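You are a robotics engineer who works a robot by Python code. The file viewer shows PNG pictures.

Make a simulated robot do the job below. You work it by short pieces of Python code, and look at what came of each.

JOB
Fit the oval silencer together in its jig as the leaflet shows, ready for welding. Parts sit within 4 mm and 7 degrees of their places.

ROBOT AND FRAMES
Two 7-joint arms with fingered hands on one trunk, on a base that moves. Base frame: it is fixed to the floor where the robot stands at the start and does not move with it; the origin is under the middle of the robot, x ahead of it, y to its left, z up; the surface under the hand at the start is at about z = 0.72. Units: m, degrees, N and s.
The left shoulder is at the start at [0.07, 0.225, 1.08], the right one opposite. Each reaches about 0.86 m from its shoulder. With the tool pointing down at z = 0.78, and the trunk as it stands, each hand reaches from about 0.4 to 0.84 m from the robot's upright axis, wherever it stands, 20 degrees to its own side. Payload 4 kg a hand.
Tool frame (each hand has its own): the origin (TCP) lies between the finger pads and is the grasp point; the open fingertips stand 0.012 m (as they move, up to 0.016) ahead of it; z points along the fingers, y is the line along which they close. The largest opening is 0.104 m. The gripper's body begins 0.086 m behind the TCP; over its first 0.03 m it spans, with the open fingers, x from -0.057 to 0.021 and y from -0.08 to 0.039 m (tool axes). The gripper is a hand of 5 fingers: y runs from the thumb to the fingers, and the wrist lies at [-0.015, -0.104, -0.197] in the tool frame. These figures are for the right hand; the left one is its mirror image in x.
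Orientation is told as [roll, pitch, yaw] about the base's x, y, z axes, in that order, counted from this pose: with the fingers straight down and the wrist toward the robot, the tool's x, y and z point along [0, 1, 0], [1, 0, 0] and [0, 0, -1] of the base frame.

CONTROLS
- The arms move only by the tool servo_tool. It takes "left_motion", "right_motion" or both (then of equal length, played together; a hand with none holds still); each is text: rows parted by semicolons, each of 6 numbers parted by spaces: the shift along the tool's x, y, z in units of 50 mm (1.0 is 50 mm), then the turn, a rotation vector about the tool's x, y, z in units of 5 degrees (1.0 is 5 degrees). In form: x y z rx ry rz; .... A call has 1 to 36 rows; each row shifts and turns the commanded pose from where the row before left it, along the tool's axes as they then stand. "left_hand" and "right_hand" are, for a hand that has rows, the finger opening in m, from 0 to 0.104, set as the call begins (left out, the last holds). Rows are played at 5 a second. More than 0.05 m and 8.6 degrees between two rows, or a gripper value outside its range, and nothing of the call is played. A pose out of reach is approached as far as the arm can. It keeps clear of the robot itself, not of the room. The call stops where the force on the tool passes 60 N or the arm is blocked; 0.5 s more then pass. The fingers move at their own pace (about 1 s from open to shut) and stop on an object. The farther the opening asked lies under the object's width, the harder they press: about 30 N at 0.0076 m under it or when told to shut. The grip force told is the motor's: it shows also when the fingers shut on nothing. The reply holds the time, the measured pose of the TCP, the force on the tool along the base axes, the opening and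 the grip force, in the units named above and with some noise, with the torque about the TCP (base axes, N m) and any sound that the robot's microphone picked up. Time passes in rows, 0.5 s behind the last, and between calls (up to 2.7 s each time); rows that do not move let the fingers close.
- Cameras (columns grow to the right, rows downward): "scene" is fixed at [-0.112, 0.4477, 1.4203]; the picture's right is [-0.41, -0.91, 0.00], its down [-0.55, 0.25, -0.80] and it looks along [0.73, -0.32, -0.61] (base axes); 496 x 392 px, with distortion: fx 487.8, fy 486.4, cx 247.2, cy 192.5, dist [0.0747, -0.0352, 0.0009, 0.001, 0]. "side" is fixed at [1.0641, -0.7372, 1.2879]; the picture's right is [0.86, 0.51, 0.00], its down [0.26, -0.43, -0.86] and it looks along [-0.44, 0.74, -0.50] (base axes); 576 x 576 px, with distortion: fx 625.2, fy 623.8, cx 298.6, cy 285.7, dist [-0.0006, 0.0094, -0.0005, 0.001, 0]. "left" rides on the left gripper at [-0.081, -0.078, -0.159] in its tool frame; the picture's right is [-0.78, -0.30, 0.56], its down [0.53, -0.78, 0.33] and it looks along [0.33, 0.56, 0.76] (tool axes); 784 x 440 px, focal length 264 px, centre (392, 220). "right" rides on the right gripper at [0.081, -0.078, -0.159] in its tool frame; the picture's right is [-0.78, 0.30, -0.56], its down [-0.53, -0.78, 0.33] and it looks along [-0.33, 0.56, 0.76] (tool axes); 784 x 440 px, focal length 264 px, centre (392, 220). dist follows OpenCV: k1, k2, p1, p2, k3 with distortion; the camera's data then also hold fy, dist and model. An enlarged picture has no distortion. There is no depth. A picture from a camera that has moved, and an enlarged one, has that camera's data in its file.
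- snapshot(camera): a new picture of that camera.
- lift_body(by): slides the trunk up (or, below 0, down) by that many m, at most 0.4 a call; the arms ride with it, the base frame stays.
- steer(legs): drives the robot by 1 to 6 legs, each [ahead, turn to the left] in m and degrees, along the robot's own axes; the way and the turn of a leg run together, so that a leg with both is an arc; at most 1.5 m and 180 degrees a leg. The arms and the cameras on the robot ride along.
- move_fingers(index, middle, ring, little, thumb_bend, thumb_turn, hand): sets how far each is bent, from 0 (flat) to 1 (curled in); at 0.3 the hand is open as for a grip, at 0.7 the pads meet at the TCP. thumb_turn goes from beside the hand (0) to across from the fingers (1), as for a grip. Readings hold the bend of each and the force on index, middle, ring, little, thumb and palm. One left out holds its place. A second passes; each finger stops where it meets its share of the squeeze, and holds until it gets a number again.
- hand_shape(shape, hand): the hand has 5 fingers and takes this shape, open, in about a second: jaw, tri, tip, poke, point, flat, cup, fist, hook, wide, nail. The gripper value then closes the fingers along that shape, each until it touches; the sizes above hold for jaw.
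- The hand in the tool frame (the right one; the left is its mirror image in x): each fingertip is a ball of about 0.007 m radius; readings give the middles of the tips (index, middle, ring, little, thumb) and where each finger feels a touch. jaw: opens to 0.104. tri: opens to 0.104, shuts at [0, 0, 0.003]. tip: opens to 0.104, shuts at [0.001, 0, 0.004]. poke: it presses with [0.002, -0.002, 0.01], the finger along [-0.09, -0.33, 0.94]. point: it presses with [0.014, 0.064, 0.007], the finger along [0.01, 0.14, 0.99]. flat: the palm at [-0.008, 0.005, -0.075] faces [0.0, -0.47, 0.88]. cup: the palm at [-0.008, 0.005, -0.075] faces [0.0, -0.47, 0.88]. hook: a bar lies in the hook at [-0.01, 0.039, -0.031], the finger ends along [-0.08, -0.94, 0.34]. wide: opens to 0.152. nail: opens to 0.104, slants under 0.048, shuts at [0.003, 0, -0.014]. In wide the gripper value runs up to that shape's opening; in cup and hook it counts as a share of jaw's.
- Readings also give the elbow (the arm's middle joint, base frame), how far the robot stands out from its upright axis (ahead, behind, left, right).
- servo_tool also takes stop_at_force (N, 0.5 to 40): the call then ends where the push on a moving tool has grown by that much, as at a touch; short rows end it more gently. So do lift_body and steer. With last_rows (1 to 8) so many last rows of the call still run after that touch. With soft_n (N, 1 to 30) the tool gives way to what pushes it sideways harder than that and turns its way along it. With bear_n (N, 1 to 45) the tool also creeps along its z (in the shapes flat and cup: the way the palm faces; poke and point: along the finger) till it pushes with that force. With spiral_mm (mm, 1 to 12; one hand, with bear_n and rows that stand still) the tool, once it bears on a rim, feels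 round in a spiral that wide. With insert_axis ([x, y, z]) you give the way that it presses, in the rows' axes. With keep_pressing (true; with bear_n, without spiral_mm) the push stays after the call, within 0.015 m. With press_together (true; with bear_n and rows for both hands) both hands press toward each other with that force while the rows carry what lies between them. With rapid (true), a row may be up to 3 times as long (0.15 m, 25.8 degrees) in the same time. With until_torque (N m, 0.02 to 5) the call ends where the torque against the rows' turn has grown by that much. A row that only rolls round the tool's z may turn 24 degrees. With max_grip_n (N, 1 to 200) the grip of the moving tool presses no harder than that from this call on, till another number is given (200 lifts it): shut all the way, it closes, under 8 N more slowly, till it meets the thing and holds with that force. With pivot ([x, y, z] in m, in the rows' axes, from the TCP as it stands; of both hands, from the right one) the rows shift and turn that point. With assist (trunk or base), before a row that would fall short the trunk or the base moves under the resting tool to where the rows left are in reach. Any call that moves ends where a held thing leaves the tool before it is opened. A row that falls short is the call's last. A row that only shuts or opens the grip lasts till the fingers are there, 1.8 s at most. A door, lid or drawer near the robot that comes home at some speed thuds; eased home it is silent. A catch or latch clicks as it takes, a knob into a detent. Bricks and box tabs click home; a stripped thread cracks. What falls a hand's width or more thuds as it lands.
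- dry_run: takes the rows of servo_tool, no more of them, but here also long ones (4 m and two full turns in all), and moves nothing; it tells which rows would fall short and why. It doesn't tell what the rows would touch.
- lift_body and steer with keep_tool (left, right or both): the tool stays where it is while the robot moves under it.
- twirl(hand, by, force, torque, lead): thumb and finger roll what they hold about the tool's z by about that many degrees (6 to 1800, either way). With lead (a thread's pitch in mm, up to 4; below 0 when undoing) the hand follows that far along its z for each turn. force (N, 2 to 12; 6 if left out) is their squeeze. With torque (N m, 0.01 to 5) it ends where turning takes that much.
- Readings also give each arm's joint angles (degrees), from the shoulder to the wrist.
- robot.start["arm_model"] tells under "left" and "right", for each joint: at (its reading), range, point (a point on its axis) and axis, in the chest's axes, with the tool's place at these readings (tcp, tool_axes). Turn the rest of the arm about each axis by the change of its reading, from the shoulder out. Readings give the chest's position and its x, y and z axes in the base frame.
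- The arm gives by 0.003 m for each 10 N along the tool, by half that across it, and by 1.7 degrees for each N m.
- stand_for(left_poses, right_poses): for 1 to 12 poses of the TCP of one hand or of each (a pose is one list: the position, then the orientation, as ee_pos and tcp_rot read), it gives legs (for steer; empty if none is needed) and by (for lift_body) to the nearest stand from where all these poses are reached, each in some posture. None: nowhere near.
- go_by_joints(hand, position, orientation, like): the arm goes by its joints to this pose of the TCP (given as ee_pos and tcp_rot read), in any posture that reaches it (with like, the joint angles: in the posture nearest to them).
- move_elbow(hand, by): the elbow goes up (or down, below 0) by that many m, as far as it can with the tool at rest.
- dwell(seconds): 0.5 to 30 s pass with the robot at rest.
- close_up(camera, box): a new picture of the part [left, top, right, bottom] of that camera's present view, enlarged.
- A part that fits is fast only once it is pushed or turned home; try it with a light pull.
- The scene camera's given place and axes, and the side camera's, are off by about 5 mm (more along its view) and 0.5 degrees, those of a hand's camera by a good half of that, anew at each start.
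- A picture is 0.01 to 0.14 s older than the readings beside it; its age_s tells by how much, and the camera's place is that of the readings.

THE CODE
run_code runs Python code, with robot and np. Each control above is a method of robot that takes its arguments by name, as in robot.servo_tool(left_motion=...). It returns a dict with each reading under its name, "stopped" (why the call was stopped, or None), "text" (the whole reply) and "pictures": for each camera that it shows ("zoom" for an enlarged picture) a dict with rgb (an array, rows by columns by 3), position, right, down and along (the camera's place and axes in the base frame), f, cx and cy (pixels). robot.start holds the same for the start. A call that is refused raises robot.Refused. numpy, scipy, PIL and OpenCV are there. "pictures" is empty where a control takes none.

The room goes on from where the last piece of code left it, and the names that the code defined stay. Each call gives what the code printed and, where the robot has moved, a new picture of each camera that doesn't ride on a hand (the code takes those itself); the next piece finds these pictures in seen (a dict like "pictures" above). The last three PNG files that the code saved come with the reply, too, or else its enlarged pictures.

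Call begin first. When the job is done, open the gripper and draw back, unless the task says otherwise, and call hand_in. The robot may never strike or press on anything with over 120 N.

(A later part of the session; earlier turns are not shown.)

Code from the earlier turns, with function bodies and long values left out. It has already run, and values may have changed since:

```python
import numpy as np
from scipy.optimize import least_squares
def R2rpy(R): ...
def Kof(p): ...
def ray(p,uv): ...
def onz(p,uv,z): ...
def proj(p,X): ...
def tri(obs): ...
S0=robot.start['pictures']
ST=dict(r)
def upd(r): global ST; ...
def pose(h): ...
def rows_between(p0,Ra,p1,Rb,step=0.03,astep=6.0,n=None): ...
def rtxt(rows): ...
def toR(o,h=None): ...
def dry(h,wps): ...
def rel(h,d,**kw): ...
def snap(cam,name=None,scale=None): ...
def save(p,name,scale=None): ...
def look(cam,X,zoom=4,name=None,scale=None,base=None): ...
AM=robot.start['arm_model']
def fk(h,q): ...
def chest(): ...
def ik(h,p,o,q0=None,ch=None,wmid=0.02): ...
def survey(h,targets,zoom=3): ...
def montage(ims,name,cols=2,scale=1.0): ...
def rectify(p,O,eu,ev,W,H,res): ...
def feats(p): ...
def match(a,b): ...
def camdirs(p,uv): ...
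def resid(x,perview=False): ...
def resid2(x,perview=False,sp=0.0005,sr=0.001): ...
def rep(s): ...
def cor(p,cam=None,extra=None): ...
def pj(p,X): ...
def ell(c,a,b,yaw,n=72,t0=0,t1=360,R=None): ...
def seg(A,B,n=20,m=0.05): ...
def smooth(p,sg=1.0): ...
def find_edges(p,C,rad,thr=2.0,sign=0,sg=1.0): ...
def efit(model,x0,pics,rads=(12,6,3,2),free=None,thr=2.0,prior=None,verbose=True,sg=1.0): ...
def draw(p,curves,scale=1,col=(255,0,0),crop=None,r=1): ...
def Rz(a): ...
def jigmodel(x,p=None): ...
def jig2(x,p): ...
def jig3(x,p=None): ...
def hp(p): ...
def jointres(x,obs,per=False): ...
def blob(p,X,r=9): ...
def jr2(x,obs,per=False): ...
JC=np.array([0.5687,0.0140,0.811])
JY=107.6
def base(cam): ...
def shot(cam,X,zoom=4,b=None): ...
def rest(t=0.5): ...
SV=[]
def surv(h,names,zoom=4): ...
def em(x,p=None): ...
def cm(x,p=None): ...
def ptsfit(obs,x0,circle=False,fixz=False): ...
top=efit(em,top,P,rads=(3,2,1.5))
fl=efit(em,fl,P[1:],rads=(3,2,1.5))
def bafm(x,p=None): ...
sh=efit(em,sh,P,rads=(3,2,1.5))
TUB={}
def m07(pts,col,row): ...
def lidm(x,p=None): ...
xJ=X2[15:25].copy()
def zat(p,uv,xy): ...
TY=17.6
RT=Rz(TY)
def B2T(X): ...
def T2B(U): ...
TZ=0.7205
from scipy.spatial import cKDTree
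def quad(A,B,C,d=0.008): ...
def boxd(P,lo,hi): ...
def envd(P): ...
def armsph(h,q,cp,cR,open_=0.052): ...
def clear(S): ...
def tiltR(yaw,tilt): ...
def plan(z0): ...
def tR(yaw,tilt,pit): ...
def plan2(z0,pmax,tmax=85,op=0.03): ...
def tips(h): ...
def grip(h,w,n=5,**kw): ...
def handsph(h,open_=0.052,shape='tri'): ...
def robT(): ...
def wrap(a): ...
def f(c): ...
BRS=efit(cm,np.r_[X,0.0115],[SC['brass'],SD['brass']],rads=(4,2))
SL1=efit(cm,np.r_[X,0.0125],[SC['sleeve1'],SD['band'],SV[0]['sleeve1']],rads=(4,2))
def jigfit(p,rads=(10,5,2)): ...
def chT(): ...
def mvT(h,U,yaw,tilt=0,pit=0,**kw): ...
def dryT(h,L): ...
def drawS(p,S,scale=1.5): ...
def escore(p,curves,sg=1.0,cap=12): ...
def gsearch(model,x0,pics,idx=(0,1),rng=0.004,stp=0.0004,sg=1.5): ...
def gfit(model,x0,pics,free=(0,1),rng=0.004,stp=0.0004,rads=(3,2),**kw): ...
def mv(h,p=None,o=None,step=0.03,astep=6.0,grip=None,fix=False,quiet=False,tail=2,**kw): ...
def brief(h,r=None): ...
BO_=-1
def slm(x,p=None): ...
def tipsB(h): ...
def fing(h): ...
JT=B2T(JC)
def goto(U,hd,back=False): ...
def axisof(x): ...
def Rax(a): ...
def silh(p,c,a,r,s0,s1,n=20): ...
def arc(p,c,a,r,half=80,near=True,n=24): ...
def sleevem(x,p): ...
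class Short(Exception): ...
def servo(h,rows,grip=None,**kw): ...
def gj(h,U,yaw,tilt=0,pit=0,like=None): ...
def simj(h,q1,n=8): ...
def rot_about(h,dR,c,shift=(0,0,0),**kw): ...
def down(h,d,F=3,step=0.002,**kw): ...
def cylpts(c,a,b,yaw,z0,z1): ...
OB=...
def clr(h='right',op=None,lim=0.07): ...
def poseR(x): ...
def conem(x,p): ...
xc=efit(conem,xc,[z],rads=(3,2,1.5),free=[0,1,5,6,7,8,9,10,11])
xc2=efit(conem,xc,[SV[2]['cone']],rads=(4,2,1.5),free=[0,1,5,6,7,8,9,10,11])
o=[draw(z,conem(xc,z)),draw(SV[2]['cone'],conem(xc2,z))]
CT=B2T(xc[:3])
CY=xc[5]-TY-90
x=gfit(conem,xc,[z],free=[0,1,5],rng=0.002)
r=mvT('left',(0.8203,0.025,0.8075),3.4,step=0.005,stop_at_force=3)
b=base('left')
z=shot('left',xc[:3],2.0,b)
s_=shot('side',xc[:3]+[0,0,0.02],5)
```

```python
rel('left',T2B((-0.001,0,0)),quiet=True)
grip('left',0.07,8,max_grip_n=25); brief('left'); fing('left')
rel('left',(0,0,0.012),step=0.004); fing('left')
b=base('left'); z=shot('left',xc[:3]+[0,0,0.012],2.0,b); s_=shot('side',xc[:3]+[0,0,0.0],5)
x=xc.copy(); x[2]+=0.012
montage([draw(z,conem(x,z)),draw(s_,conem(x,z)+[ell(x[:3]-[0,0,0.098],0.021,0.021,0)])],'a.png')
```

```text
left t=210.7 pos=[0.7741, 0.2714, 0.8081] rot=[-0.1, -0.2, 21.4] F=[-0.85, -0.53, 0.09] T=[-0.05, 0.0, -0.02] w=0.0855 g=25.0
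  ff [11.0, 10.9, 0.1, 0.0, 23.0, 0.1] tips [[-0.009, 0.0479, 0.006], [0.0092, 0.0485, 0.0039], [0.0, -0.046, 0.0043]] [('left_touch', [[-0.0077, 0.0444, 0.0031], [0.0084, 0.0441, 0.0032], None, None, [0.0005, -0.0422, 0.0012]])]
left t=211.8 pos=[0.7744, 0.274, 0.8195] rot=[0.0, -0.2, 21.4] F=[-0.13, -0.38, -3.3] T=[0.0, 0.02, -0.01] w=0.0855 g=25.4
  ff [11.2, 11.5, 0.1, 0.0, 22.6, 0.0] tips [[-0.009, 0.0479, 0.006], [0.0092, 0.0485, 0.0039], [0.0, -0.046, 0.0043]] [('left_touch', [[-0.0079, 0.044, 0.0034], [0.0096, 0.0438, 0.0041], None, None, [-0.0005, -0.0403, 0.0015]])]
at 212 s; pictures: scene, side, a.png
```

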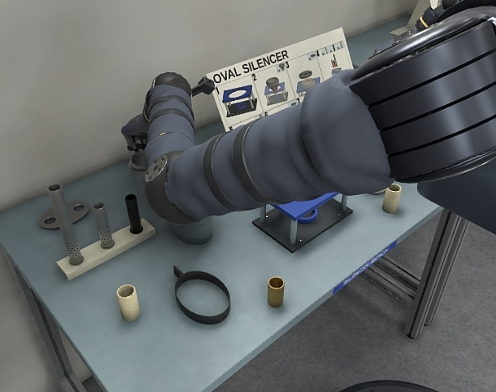

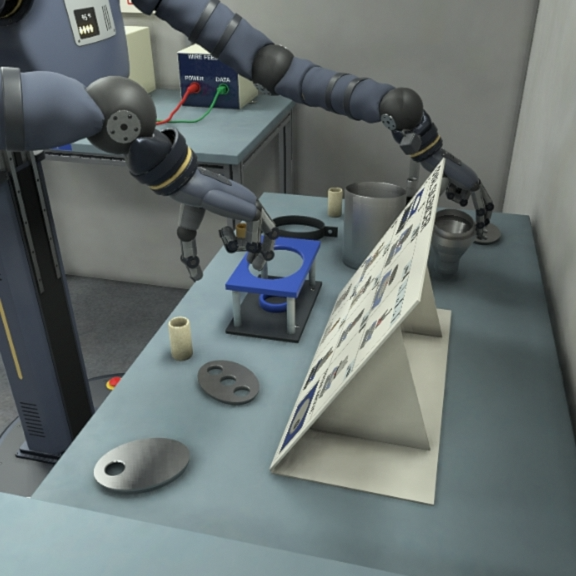

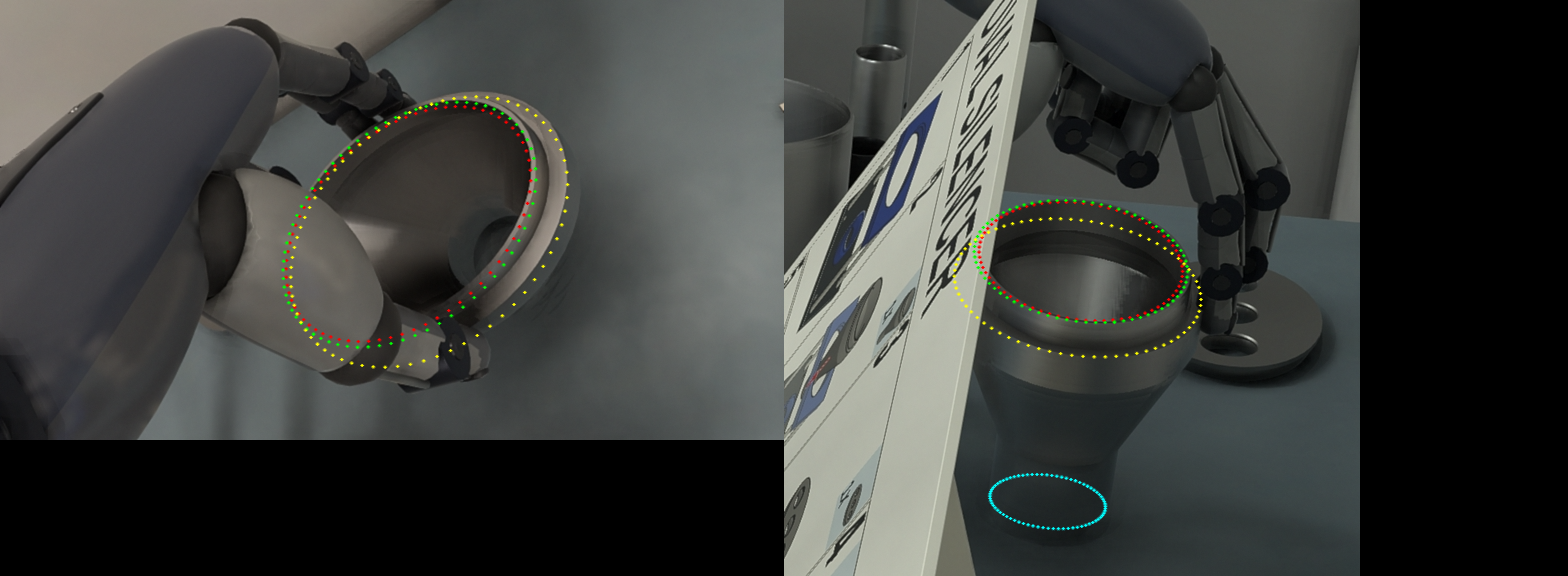

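```python
mvT('left',(0.82,0.035,0.90),3.4,step=0.015); clr('left')
mvT('left',(0.81,0.035,1.0),3.4,step=0.02); clr('left')
dryT('left',[((0.62,-0.04,1.0),0),((JT[0],JT[1],0.93),0),((JT[0],JT[1],0.82),0)])
mvT('left',(0.62,-0.04,1.0),0,step=0.02); clr('left')
mvT('left',(JT[0],JT[1],0.93),0,step=0.02,fix=True); clr('left'); fing('left')
t,R=pose('left'); x=xc.copy(); x[:3]=t+[0,0,0.011]; x[5]=JY
br=base('right')
P=[shot('left',t,2.0),shot('right',t-[0,0,0.04],2.5,br),shot('side',t-[0,0,0.04],4.5)]
def conem2(x,p):
    R=poseR(x); c=x[:3]; a=R[:,2]
    return conem(x,p)+silh(p,c,a,0.022,-0.095,-0.075,12)+[arc(p,c-a*0.098,a,0.0212,60)]
montage([draw(p,conem2(x,p)) for p in P]+[br],'a.png')
```

```text
left t=213.5 pos=[0.7723, 0.2803, 0.9017] rot=[-0.2, 0.1, 20.8] F=[-0.36, -0.45, -3.29] T=[-0.01, 0.01, 0.02] w=0.0855 g=24.5
  T [0.8209 0.0337 0.9017] elbow [0.46 0.22 1.07] q [56, 19, -53, 70, 27, -71, 43] {'leaf': (0.07, 14), 'shell': (0.033, 4)}
left t=215.0 pos=[0.7622, 0.278, 1.0001] rot=[-0.2, 0.1, 20.8] F=[-0.59, 0.24, -2.88] T=[-0.02, 0.01, -0.01] w=0.0848 g=24.3
  T [0.8106 0.0345 1.0001] elbow [0.48 0.23 1.1 ] q [63, 21, -51, 79, 32, -83, 43] {}
every row is in reach
left t=217.8 pos=[0.6015, 0.1487, 0.9992] rot=[-0.1, -0.2, 17.9] F=[-0.4, -0.12, -3.42] T=[0.03, 0.03, 0.02] w=0.0839 g=25.2
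  T [ 0.6183 -0.0401  0.9992] elbow [0.44 0.24 1.05] q [53, 23, -56, 120, 27, -107, 64] {}
left t=221.3 pos=[0.568, 0.0137, 0.9307] rot=[0.1, 0.0, 17.5] F=[0.03, -0.1, -3.6] T=[0.02, 0.0, 0.0] w=0.0839 g=25.2
  T [ 0.5456 -0.1587  0.9307] elbow [0.46 0.15 1.03] q [52, 8, -77, 114, 18, -109, 82] {}
  ff [10.3, 12.0, 0.0, 0.0, 22.3, 0.1] tips [[-0.0089, 0.0471, 0.0053], [0.0092, 0.0485, 0.0039], [0.0011, -0.046, 0.0042]] [('left_touch', [[-0.0092, 0.043, 0.0028], [0.0091, 0.0434, 0.0047], None, None, [0.0021, -0.0403, 0.0016]])]
at 221 s; pictures: scene, side, a.png
```

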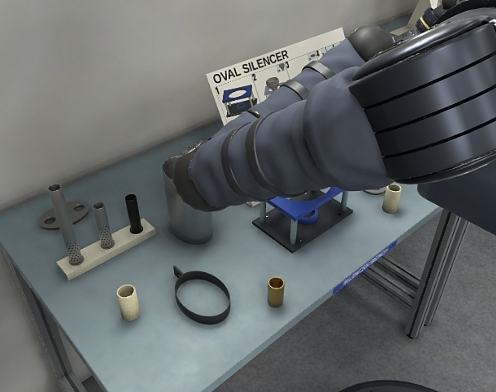

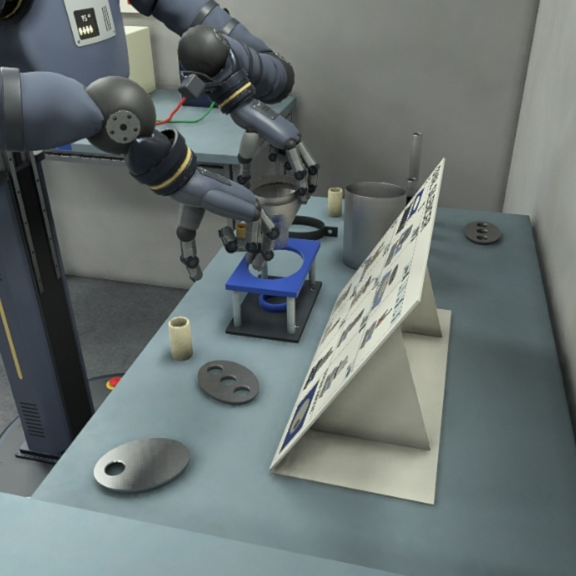

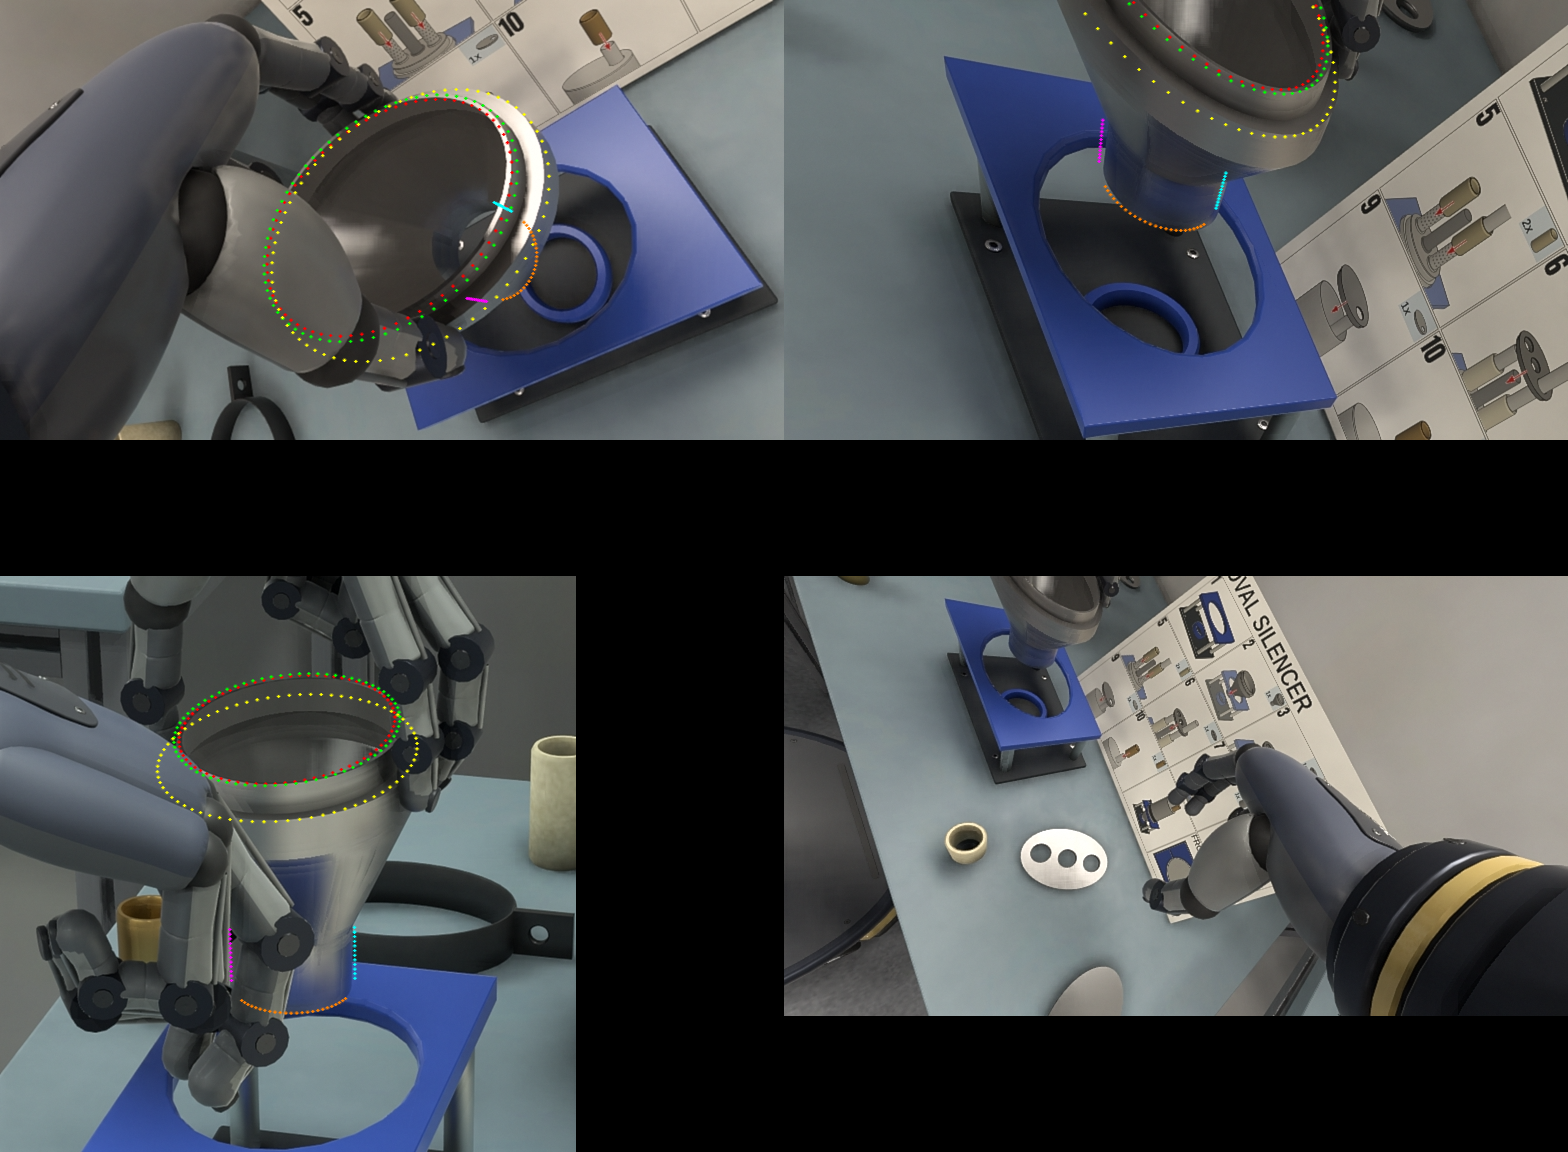

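```python
CAMT={'right':(np.array([0.081,-0.078,-0.159]),np.array([[-0.78,0.30,-0.56],[-0.53,-0.78,0.33],[-0.33,0.56,0.76]]).T),'left':(np.array([-0.081,-0.078,-0.159]),np.array([[-0.78,-0.30,0.56],[0.53,-0.78,0.33],[0.33,0.56,0.76]]).T)}
SIDE_T=B2T(S0['side']['position'])
def segd(P,A,B):
    d=B-A; t=((P-A)@d/(d@d)).clip(0,1); return np.linalg.norm(P-A-t[:,None]*d,axis=1)
def obsplan(h,XT,az,el=30,dist=0.3,q0=None,extra=None,side=True,zspan=(-0.08,0.1),show=True):
    o='left' if h=='right' else 'right'; cp,cR=chT(); XT=np.array(XT,float)
    So=armsph(o,ST[o+'_joint angles'],cp,cR,0.05)[0]
    if extra is not None: So=np.r_[So,extra]
    tree=cKDTree(np.concatenate(list(OB.values())))
    rg=np.array(AM[h]['range']); mid=rg.mean(1); half=(rg[:,1]-rg[:,0])/2
    q0=np.array(ST[h+'_joint angles'] if q0 is None else q0,float); tgt=np.array([-0.6 if h=='right' else 0.6,-0.1])
    def ev_(q):
        S,t,R,pts=armsph(h,q,cp,cR,0.02); C=t+R@CAMT[h][0]; Rc=R@CAMT[h][1]; d=XT-C; dc=d@Rc
        return S,t,R,pts,d,dc
    def f(q):
        S,t,R,pts,d,dc=ev_(q); n=np.linalg.norm(d); c=clear(S)
        out=[(dc[:2]/max(dc[2],0.03)-tgt)*[2.5,4],[wrap(np.degrees(np.arctan2(d[1],d[0]))-az)/12,(np.degrees(np.arcsin(-d[2]/n))-el)/10,(n-dist)/0.06],0.8*((q-mid)/half)**7,[max(0,q[5]+25)/10,max(0,q[1]-70)/15],(q-q0)/300]
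        out+=[np.maximum(0,0.05-v)*100 for v in c.values()]+[np.maximum(0,0.05-tree.query(S[:,:3])[0]+S[:,3])*100]
        out.append(np.maximum(0,0.05-((np.linalg.norm(S[:,None,:3]-So[None,:,:3],axis=2)-So[None,:,3]).min(1)-S[:,3]))*100)
        L=(S[:,:3]-cp)@cR; dd=boxd(L,(-0.2,-0.15,-0.25),(0.15,0.15,0.15))-S[:,3]; dd[16:21]=1; out.append(np.maximum(0,0.03-dd)*100)
        if side:
            for dz in zspan: out.append(np.maximum(0,0.04-segd(S[:,:3],SIDE_T,XT+[0,0,dz])+S[:,3])*40)
        return np.concatenate(out)
    s=least_squares(f,q0,x_scale=30,max_nfev=80); S,t,R,pts,d,dc=ev_(s.x)
    if show: print('obs',s.x.round(0),'cost %.2f'%s.cost,'tcp',t.round(3),R2rpy(R).round(0),'az %.0f el %.0f d %.2f'%(np.degrees(np.arctan2(d[1],d[0])),np.degrees(np.arcsin(-d[2]/np.linalg.norm(d))),np.linalg.norm(d)),'px',(dc[:2]/dc[2]*264+[392,220]).round(),'elbow',pts[3].round(2))
    return s.x,t,R
for az in (20,40,60):
    q,t,R=obsplan('right',JT+[0,0,0.02],az,30,0.3)
```

```text
obs [-40.  14.   5. 131.  39. -26.  -5.] cost 0.55 tcp [ 0.489 -0.299  0.852] [ 23. -27.  -3.] az 30 el 31 d 0.28 px [247. 195.] elbow [ 0.   -0.41  0.97]
obs [-36.  30.   8. 128.  64. -25. -24.] cost 0.06 tcp [ 0.514 -0.322  0.875] [ 15. -32.  15.] az 41 el 30 d 0.30 px [237. 194.] elbow [ 0.04 -0.49  0.99]
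obs [-18.  47.   0. 114. 101. -34. -56.] cost 0.06 tcp [ 0.566 -0.325  0.892] [  7. -34.  42.] az 58 el 30 d 0.31 px [240. 194.] elbow [ 0.15 -0.56  1.01]
at 221 s; pictures: none, as the robot has not moved
```

```python
def obsgo(h,t,R,via=(),grip=0.02):
    wps=[(T2B(v),RT@R) for v in list(via)+[t]]
    txt=dry(h,wps).split('\n')[0]
    if 'every row' not in txt: raise Short(txt)
    for p,Rb in wps: mv(h,p,Rb,step=0.025,grip=grip,quiet=True)
    rest(); clr(h)
q,t,R=obsplan('right',JT+[0,0,0.03],33,28,0.3)
obsgo('right',t,R,via=[t+[0,-0.04,0.05]])
def anchor(p,show=False):
    # shift the camera so that the jig's top plate fits: returns the world-frame shift
    def m(x,p=None): return jig3(np.r_[xJ[:2]+x[:2],xJ[2]+x[2],xJ[3]+x[3],xJ[4:]])[:4]
    x=gfit(m,np.zeros(4),[p],free=[0,1,2],rng=0.002,stp=0.0005,rads=(4,3,2),prior=lambda x:x[:3]/0.001,verbose=show)
    return x[:3]
def shifted(p,d): 
    q=dict(p); q['position']=p['position']-np.array(d); return q
t,R=pose('left'); br=base('right')
P=[shot('left',t,2.0),shot('right',t-[0,0,0.06],1.8,br),shot('side',t-[0,0,0.06],3.8)]
for p in P: print(anchor(p,True)*1000)
x=efit(conem2,x,P,rads=(8,5,3,2),free=[0,1,2,3,4,5]); print(x[:6],(x[:3]-JC)*1000)
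montage([draw(p,conem2(x,p)+jig3(xJ)[:4]) for p in P]+[br],'a.png')
```

```text
obs [-42.  15.  11. 131.  59. -25. -21.] cost 0.09 tcp [ 0.485 -0.316  0.864] [ 24. -30.  -1.] az 34 el 28 d 0.30 px [238. 195.] elbow [-0.   -0.41  0.98]
  T [ 0.4845 -0.319   0.8654] elbow [ 0.23 -0.64  1.15] q [26, 79, -94, 131, -65, -51, 142] {'sleeve2': (0.066, 4)}
 pic 0 inl 48/100 med 0.06;
[ 0.5406 -0.1157 -0.4497]
 pic 0 inl 71/100 med 0.12;
[-0.6355 -0.26   -1.5367]
 pic 0 inl 80/100 med 0.23;
[ 1.776  -3.4339  2.2334]
 pic 0 inl 63/264 med 0.40; pic 1 inl 37/264 med 0.77; pic 2 inl 82/264 med 0.37;
[  0.5692   0.0145   0.9411   1.1648   1.509  109.3252] [  0.4527   0.4969 130.1113]
at 225 s; pictures: scene, side, a.png
```

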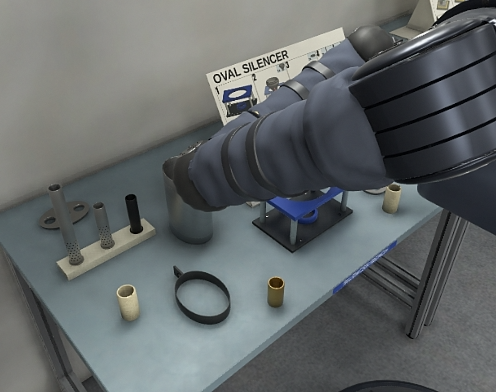

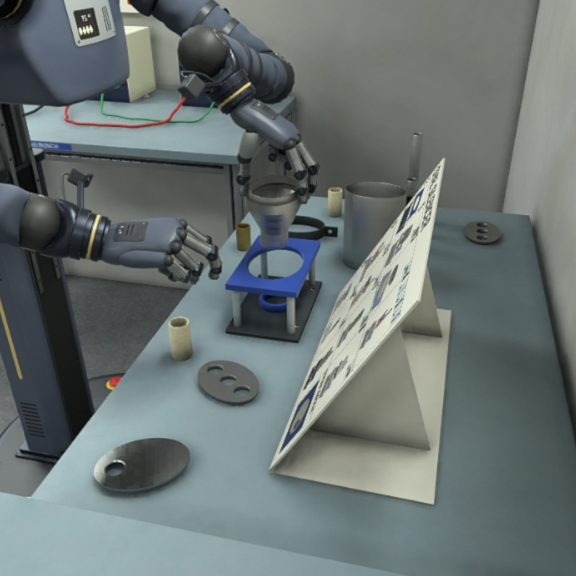

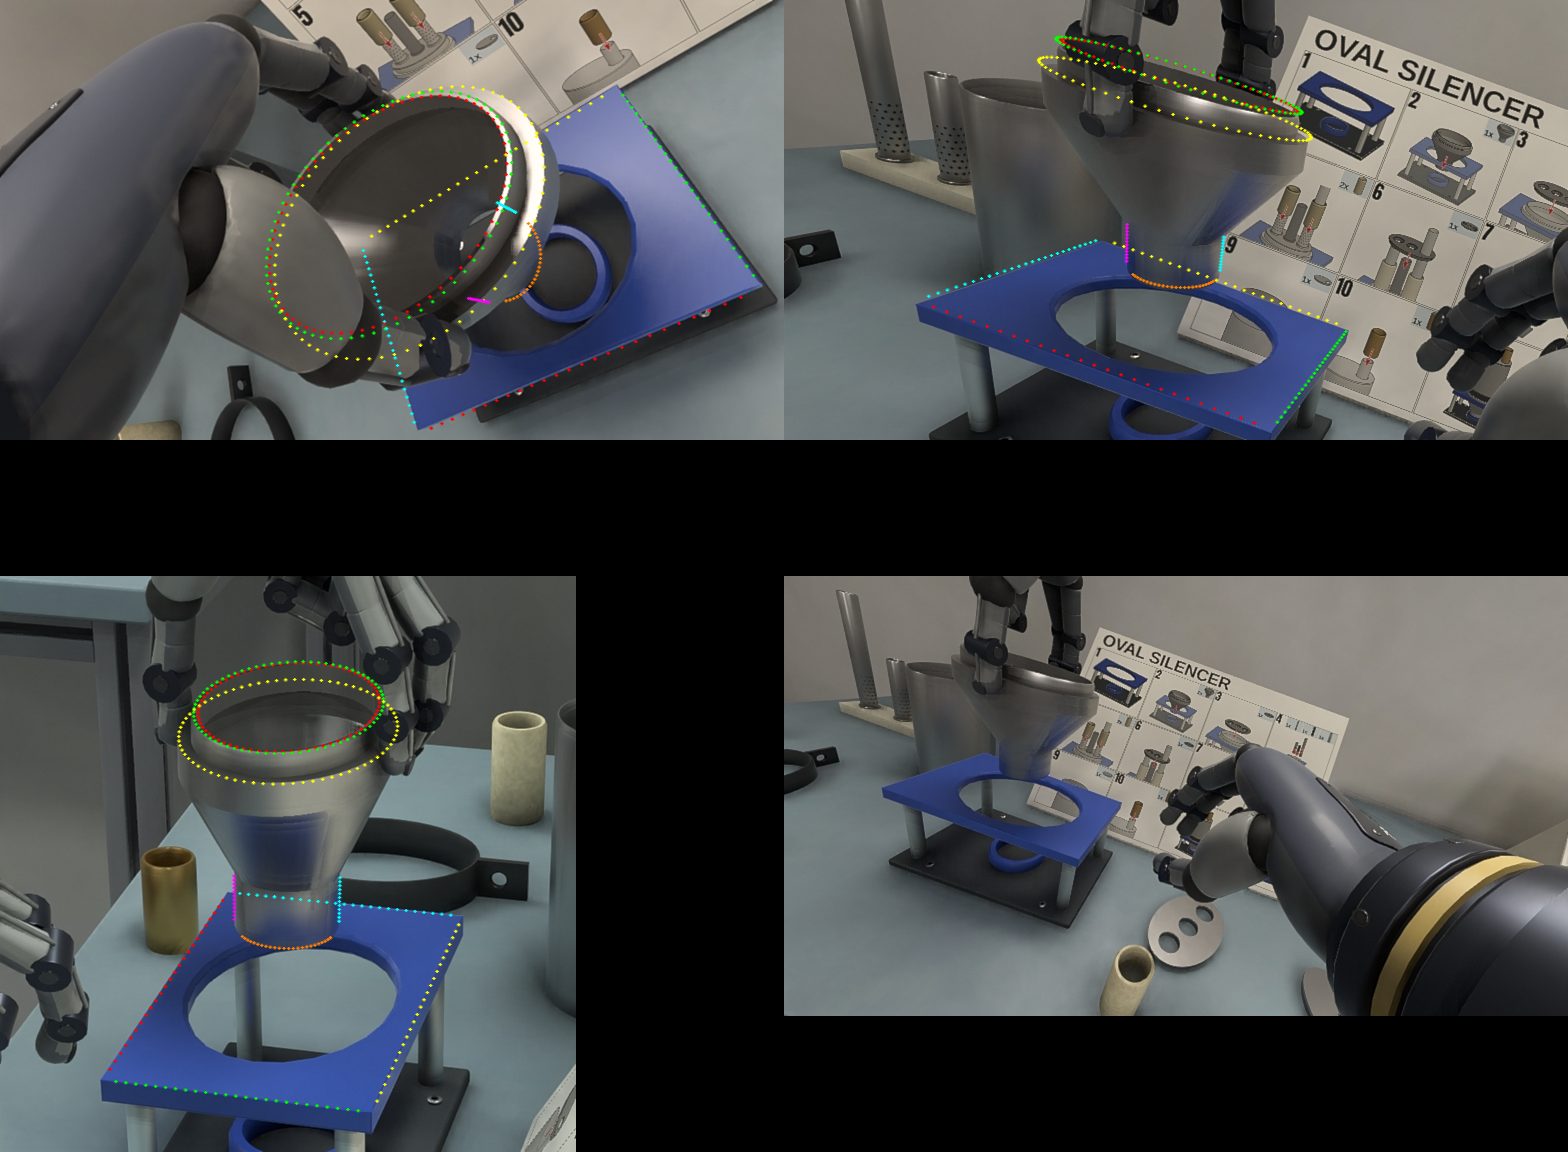

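```python
def align(h,x,target,yaw=None,z=None,**kw):
    # bring reference point x[:3] to target, axis upright, yaw to given
    dR=Rax(axisof(x)).T
    if yaw is not None: dR=Rz(yaw-x[5])@dR
    return rot_about(h,dR,x[:3],np.array(target)-x[:3],**kw)
class Held:
    def __init__(s,h,x):
        s.h=h; t,R=pose(h); s.c=R.T@(x[:3]-t); s.R=R.T@(Rax(axisof(x))@Rz(x[5])); s.x=np.array(x)
    def now(s):
        t,R=pose(s.h); x=s.x.copy(); x[:3]=t+R@s.c; M=R@s.R; a=M[:,2]
        x[3]=np.degrees(np.arctan2(a[0],a[2])); x[4]=np.degrees(np.arctan2(a[1],a[2])); M0=Rax(a).T@M; x[5]=np.degrees(np.arctan2(M0[1,0],M0[0,0])); return x
H=Held('left',x)
align('left',H.now(),np.r_[JC[:2],0.90],JY,step=0.01,fix=True)
align('left',H.now(),np.r_[JC[:2],0.849],JY,step=0.008,fix=True); clr('left')
x=H.now(); print(x[:6])
RINGZ=0.7435
P=[shot('left',x[:3],2.0),shot('right',JC-[0,0,0.02],2.2),shot('side',JC-[0,0,0.02],4.5)]
ringc=[ell(np.r_[JC[:2],RINGZ],0.0233,0.0233,0),ell(np.r_[JC[:2],RINGZ],0.028,0.028,0)]
x=efit(conem2,x,P,rads=(4,3,2),free=[0,1,2,3,4,5]); print(x[:6],(x[:3]-JC)*1000,(x[:3]-0.098*axisof(x)-JC)*1000)
Z=[shot('right',np.r_[JC[:2],0.748],6),shot('side',np.r_[JC[:2],0.748],10)]
montage([draw(p,conem2(x,p)+ringc) for p in P[1:]+Z],'a.png')
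```

```text
left t=228.3 pos=[0.5677, 0.0133, 0.8894] rot=[1.3, -1.5, 15.8] F=[-0.05, 0.08, -3.67] T=[0.02, 0.01, -0.04] w=0.0832 g=25.3
left t=231.7 pos=[0.5692, 0.0127, 0.8388] rot=[1.1, -1.4, 15.9] F=[-0.14, 0.62, -3.34] T=[0.0, 0.01, -0.03] w=0.0844 g=25.5
  T [ 0.5464 -0.16    0.8388] elbow [0.43 0.16 1.01] q [47, 10, -86, 106, 9, -97, 85] {'jig': (0.014, 4)}
[  0.5703   0.0132   0.8491   0.1335   0.1306 107.7377]
 pic 0 inl 100/264 med 0.23; pic 1 inl 13/264 med 1.11; pic 2 inl 47/264 med 0.36;
[  0.5702   0.0142   0.8492  -0.7985   0.0582 106.0575] [ 1.4615  0.1873 38.1743] [  2.8272   0.0878 -59.8161]
at 232 s; pictures: scene, side, a.png
```

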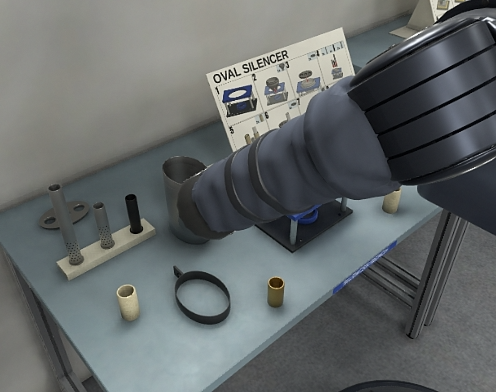

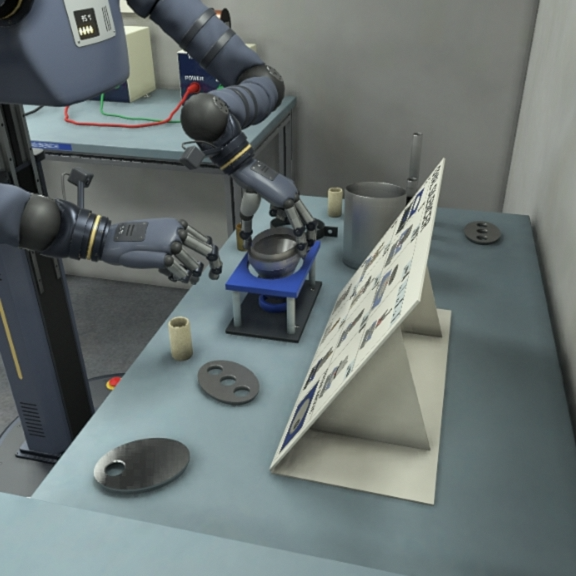

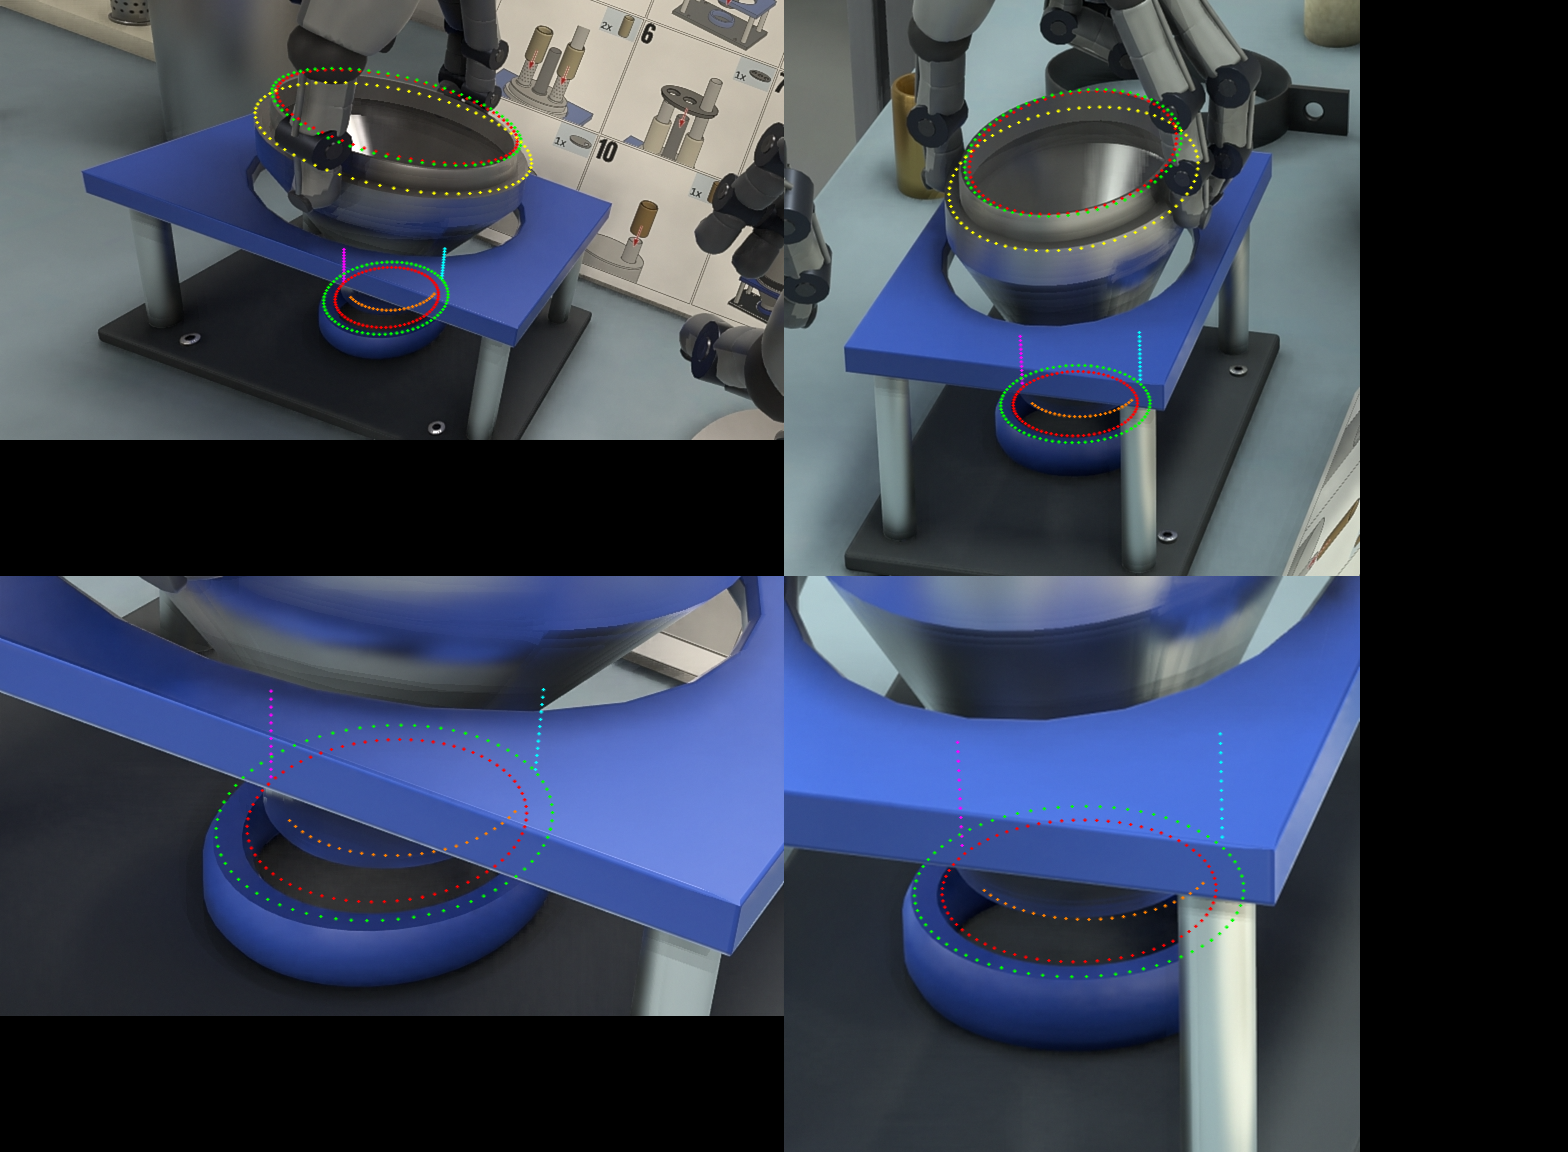

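```python
rot_about('left',Rz(0.7),x[:3],(-0.0012,0,0),fix=True)
F0=np.array(ST['left_mean force'])
for i in range(4):
    r=down('left',0.0045,3.5,step=0.0015)
    if r['stopped']: break
rest(); brief('left'); fing('left'); x=H.now()
P=[shot('left',x[:3],2.0),shot('right',JC-[0,0,0.02],2.5),shot('side',JC-[0,0,0.02],5)]
montage(P,'a.png')
```

```text
left t=233.8 pos=[0.5695, 0.0134, 0.8412] rot=[1.2, -1.3, 16.9] F=[-0.17, 0.17, -3.08] T=[-0.02, 0.01, -0.01] w=0.0844 g=25.2
left t=234.7 pos=[0.5696, 0.0137, 0.8364] rot=[1.2, -1.3, 16.9] F=[0.5, 0.0, -2.9] T=[-0.01, 0.0, 0.0] w=0.0835 g=25.5
left t=235.8 pos=[0.5684, 0.0144, 0.8308] rot=[1.2, -1.3, 16.9] F=[0.6, 0.8, -3.7] T=[0.01, -0.02, 0.02] w=0.0834 g=25.1
left t=236.9 pos=[0.5686, 0.0143, 0.8278] rot=[0.9, -1.5, 16.8] F=[-2.0, -0.5, -1.8] T=[-0.04, 0.1, 0.02] w=0.0834 g=25.2
left t=237.8 pos=[0.5688, 0.0145, 0.8229] rot=[0.9, -1.5, 16.8] F=[-0.9, -0.8, -3.2] T=[0.02, 0.08, 0.01] w=0.0841 g=24.7
left t=238.3 pos=[0.5688, 0.0147, 0.8227] rot=[0.9, -1.5, 16.8] F=[-1.86, -1.91, -2.32] T=[-0.05, 0.03, -0.01] w=0.0834 g=24.9
  ff [9.3, 10.3, 0.0, 0.0, 21.8, 0.0] tips [[-0.0092, 0.047, 0.0047], [0.009, 0.0466, 0.0054], [-0.0018, -0.0466, 0.0038]] [('left_touch', [[-0.008, 0.0421, 0.0034], [0.0087, 0.043, 0.0051], None, None, [-0.0006, -0.0424, 0.0026]])]
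at 238 s; pictures: scene, side, a.png
```

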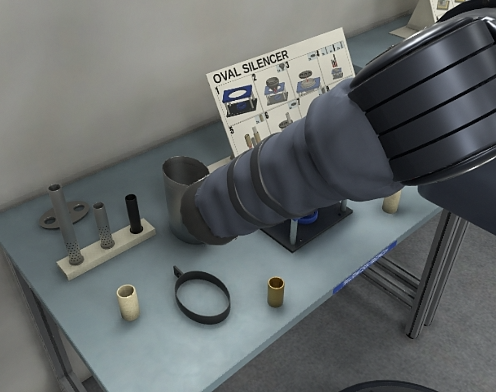

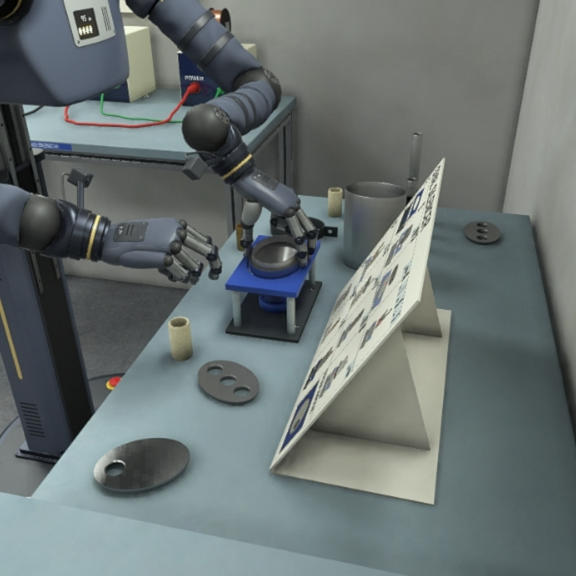

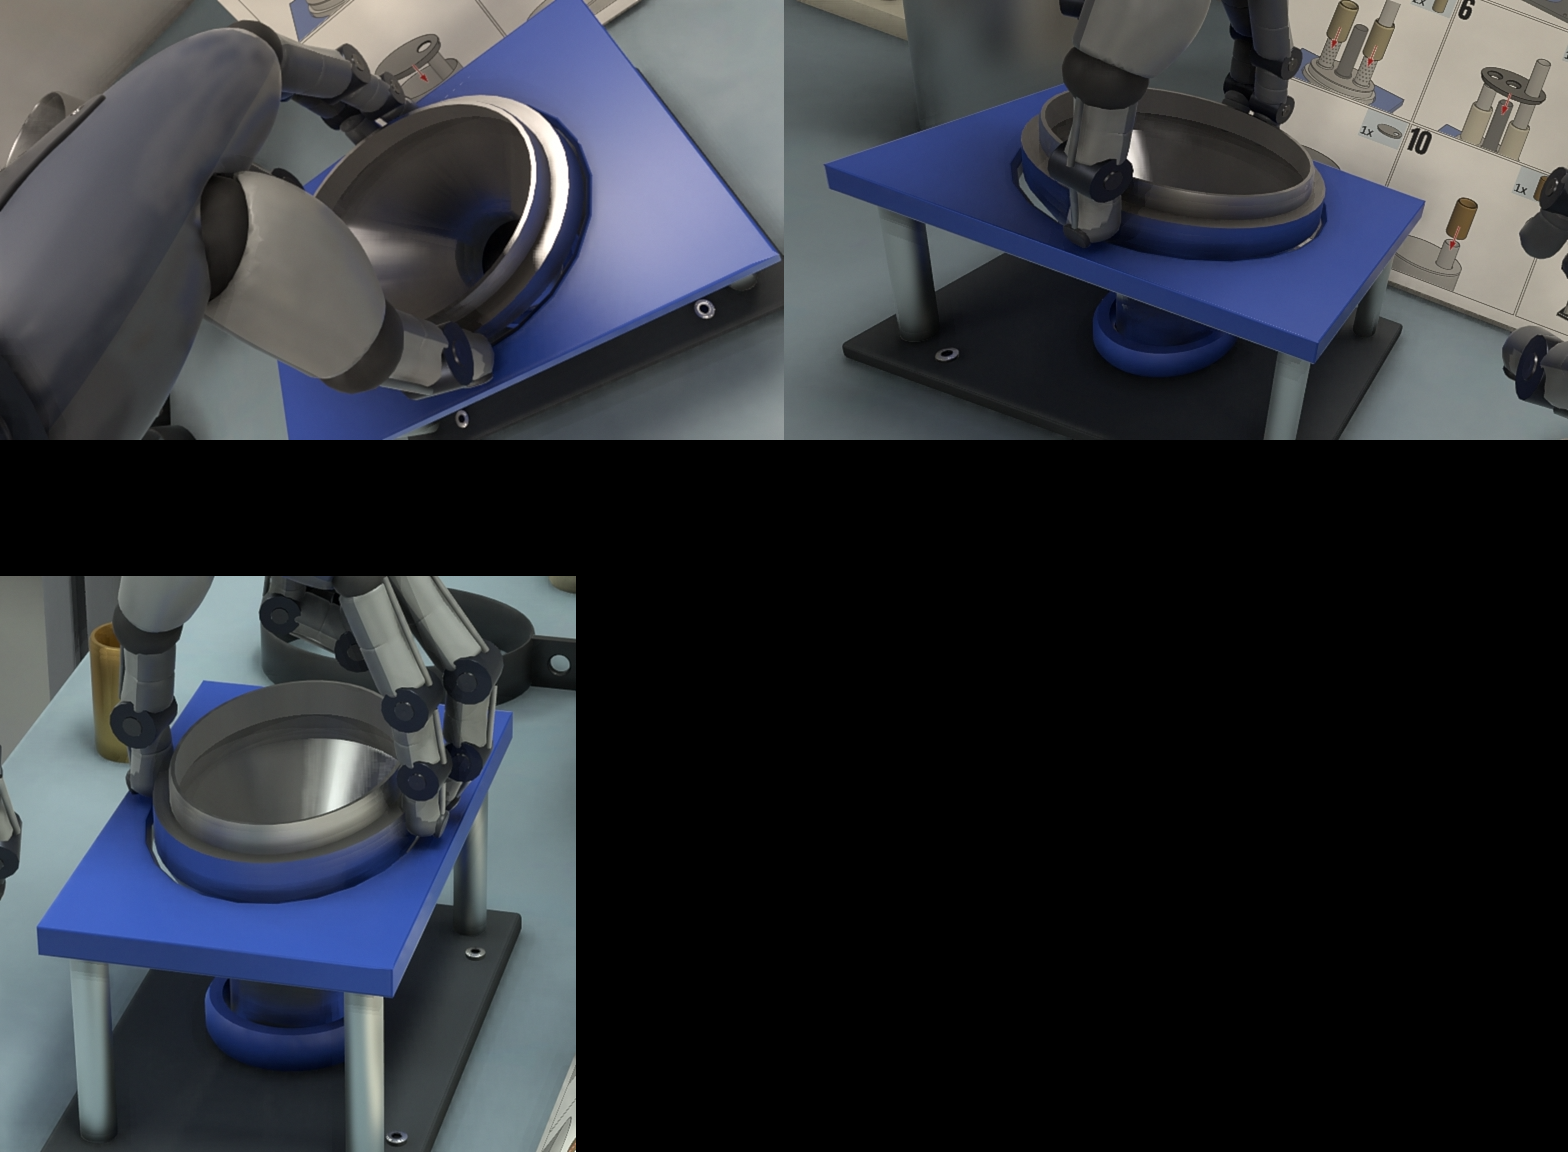

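```python
rel('left',(-0.0008,-0.0008,0))
down('left',0.005,2.5,step=0.001); rest(); brief('left')
grip('left',0.07,4,max_grip_n=4); brief('left')
grip('left',0.098,5); brief('left')
rel('left',(0,0,0.06),step=0.012)
mvT('left',(0.56,-0.06,0.95),0); clr('left')
x=H.now(); x[:6]=*JC[:2],0.8265,0,0,JY
P=[shot('left',x[:3],2.5),shot('right',JC,2.5),shot('side',JC,5)]
x=efit(conem,x,[P[0],P[2]],rads=(6,4,2),free=[0,1,2,3,4,5]); print(x[:6],(x[:3]-JC)*1000)
montage([draw(p,conem(x,p)) for p in P]+[shot('side',JC-[0,0,0.06],9)],'a.png')
```

```text
left t=239.0 pos=[0.5687, 0.0147, 0.8227] rot=[1.0, -1.5, 16.8] F=[-1.36, -1.33, -2.52] T=[-0.01, 0.06, 0.0] w=0.0834 g=25.4
left t=240.2 pos=[0.5682, 0.0139, 0.8226] rot=[0.9, -1.5, 16.8] F=[-0.8, -0.4, -2.4] T=[0.01, 0.12, 0.03] w=0.0834 g=24.6 STOPPED: stopped in row 4 (left hand): the force on the tool changed by as much as was asked; the commanded pose now lies on the row's line, as far along as the tool got | stopped in row 4 (left hand): the force on the tool changed by as much as was asked; the commanded pose now lies on the row's line, as far along as the tool got
left t=240.8 pos=[0.5682, 0.0138, 0.8226] rot=[0.9, -1.5, 16.8] F=[-1.2, 0.27, -1.87] T=[-0.01, 0.06, 0.05] w=0.0834 g=24.8
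left t=242.0 pos=[0.5684, 0.0124, 0.8236] rot=[0.9, -1.7, 16.8] F=[-1.01, -0.03, -1.97] T=[-0.02, -0.03, -0.01] w=0.0843 g=4.7
left t=244.1 pos=[0.5682, 0.013, 0.8237] rot=[0.9, -1.7, 16.8] F=[-0.38, -0.12, 0.28] T=[-0.02, 0.02, 0.0] w=0.0962 g=0.0
left t=245.6 pos=[0.5689, 0.012, 0.8828] rot=[0.9, -1.7, 16.8] F=[-0.31, 0.05, 0.22] T=[-0.02, 0.0, 0.02] w=0.0962 g=0.2
left t=247.3 pos=[0.5516, 0.1126, 0.9508] rot=[0.2, 0.0, 17.7] F=[-0.4, 0.03, 0.03] T=[-0.02, -0.01, -0.01] w=0.0962 g=0.0
  T [ 0.5598 -0.0595  0.9508] elbow [0.44 0.25 1.05] q [52, 25, -70, 126, 24, -106, 78] {}
 pic 0 inl 18/216 med 1.13; pic 1 inl 91/216 med 0.24;
[  0.569    0.0135   0.8272   0.       0.     106.8987] [ 0.3434 -0.4702 16.243 ]
at 247 s; pictures: scene, side, a.png
```

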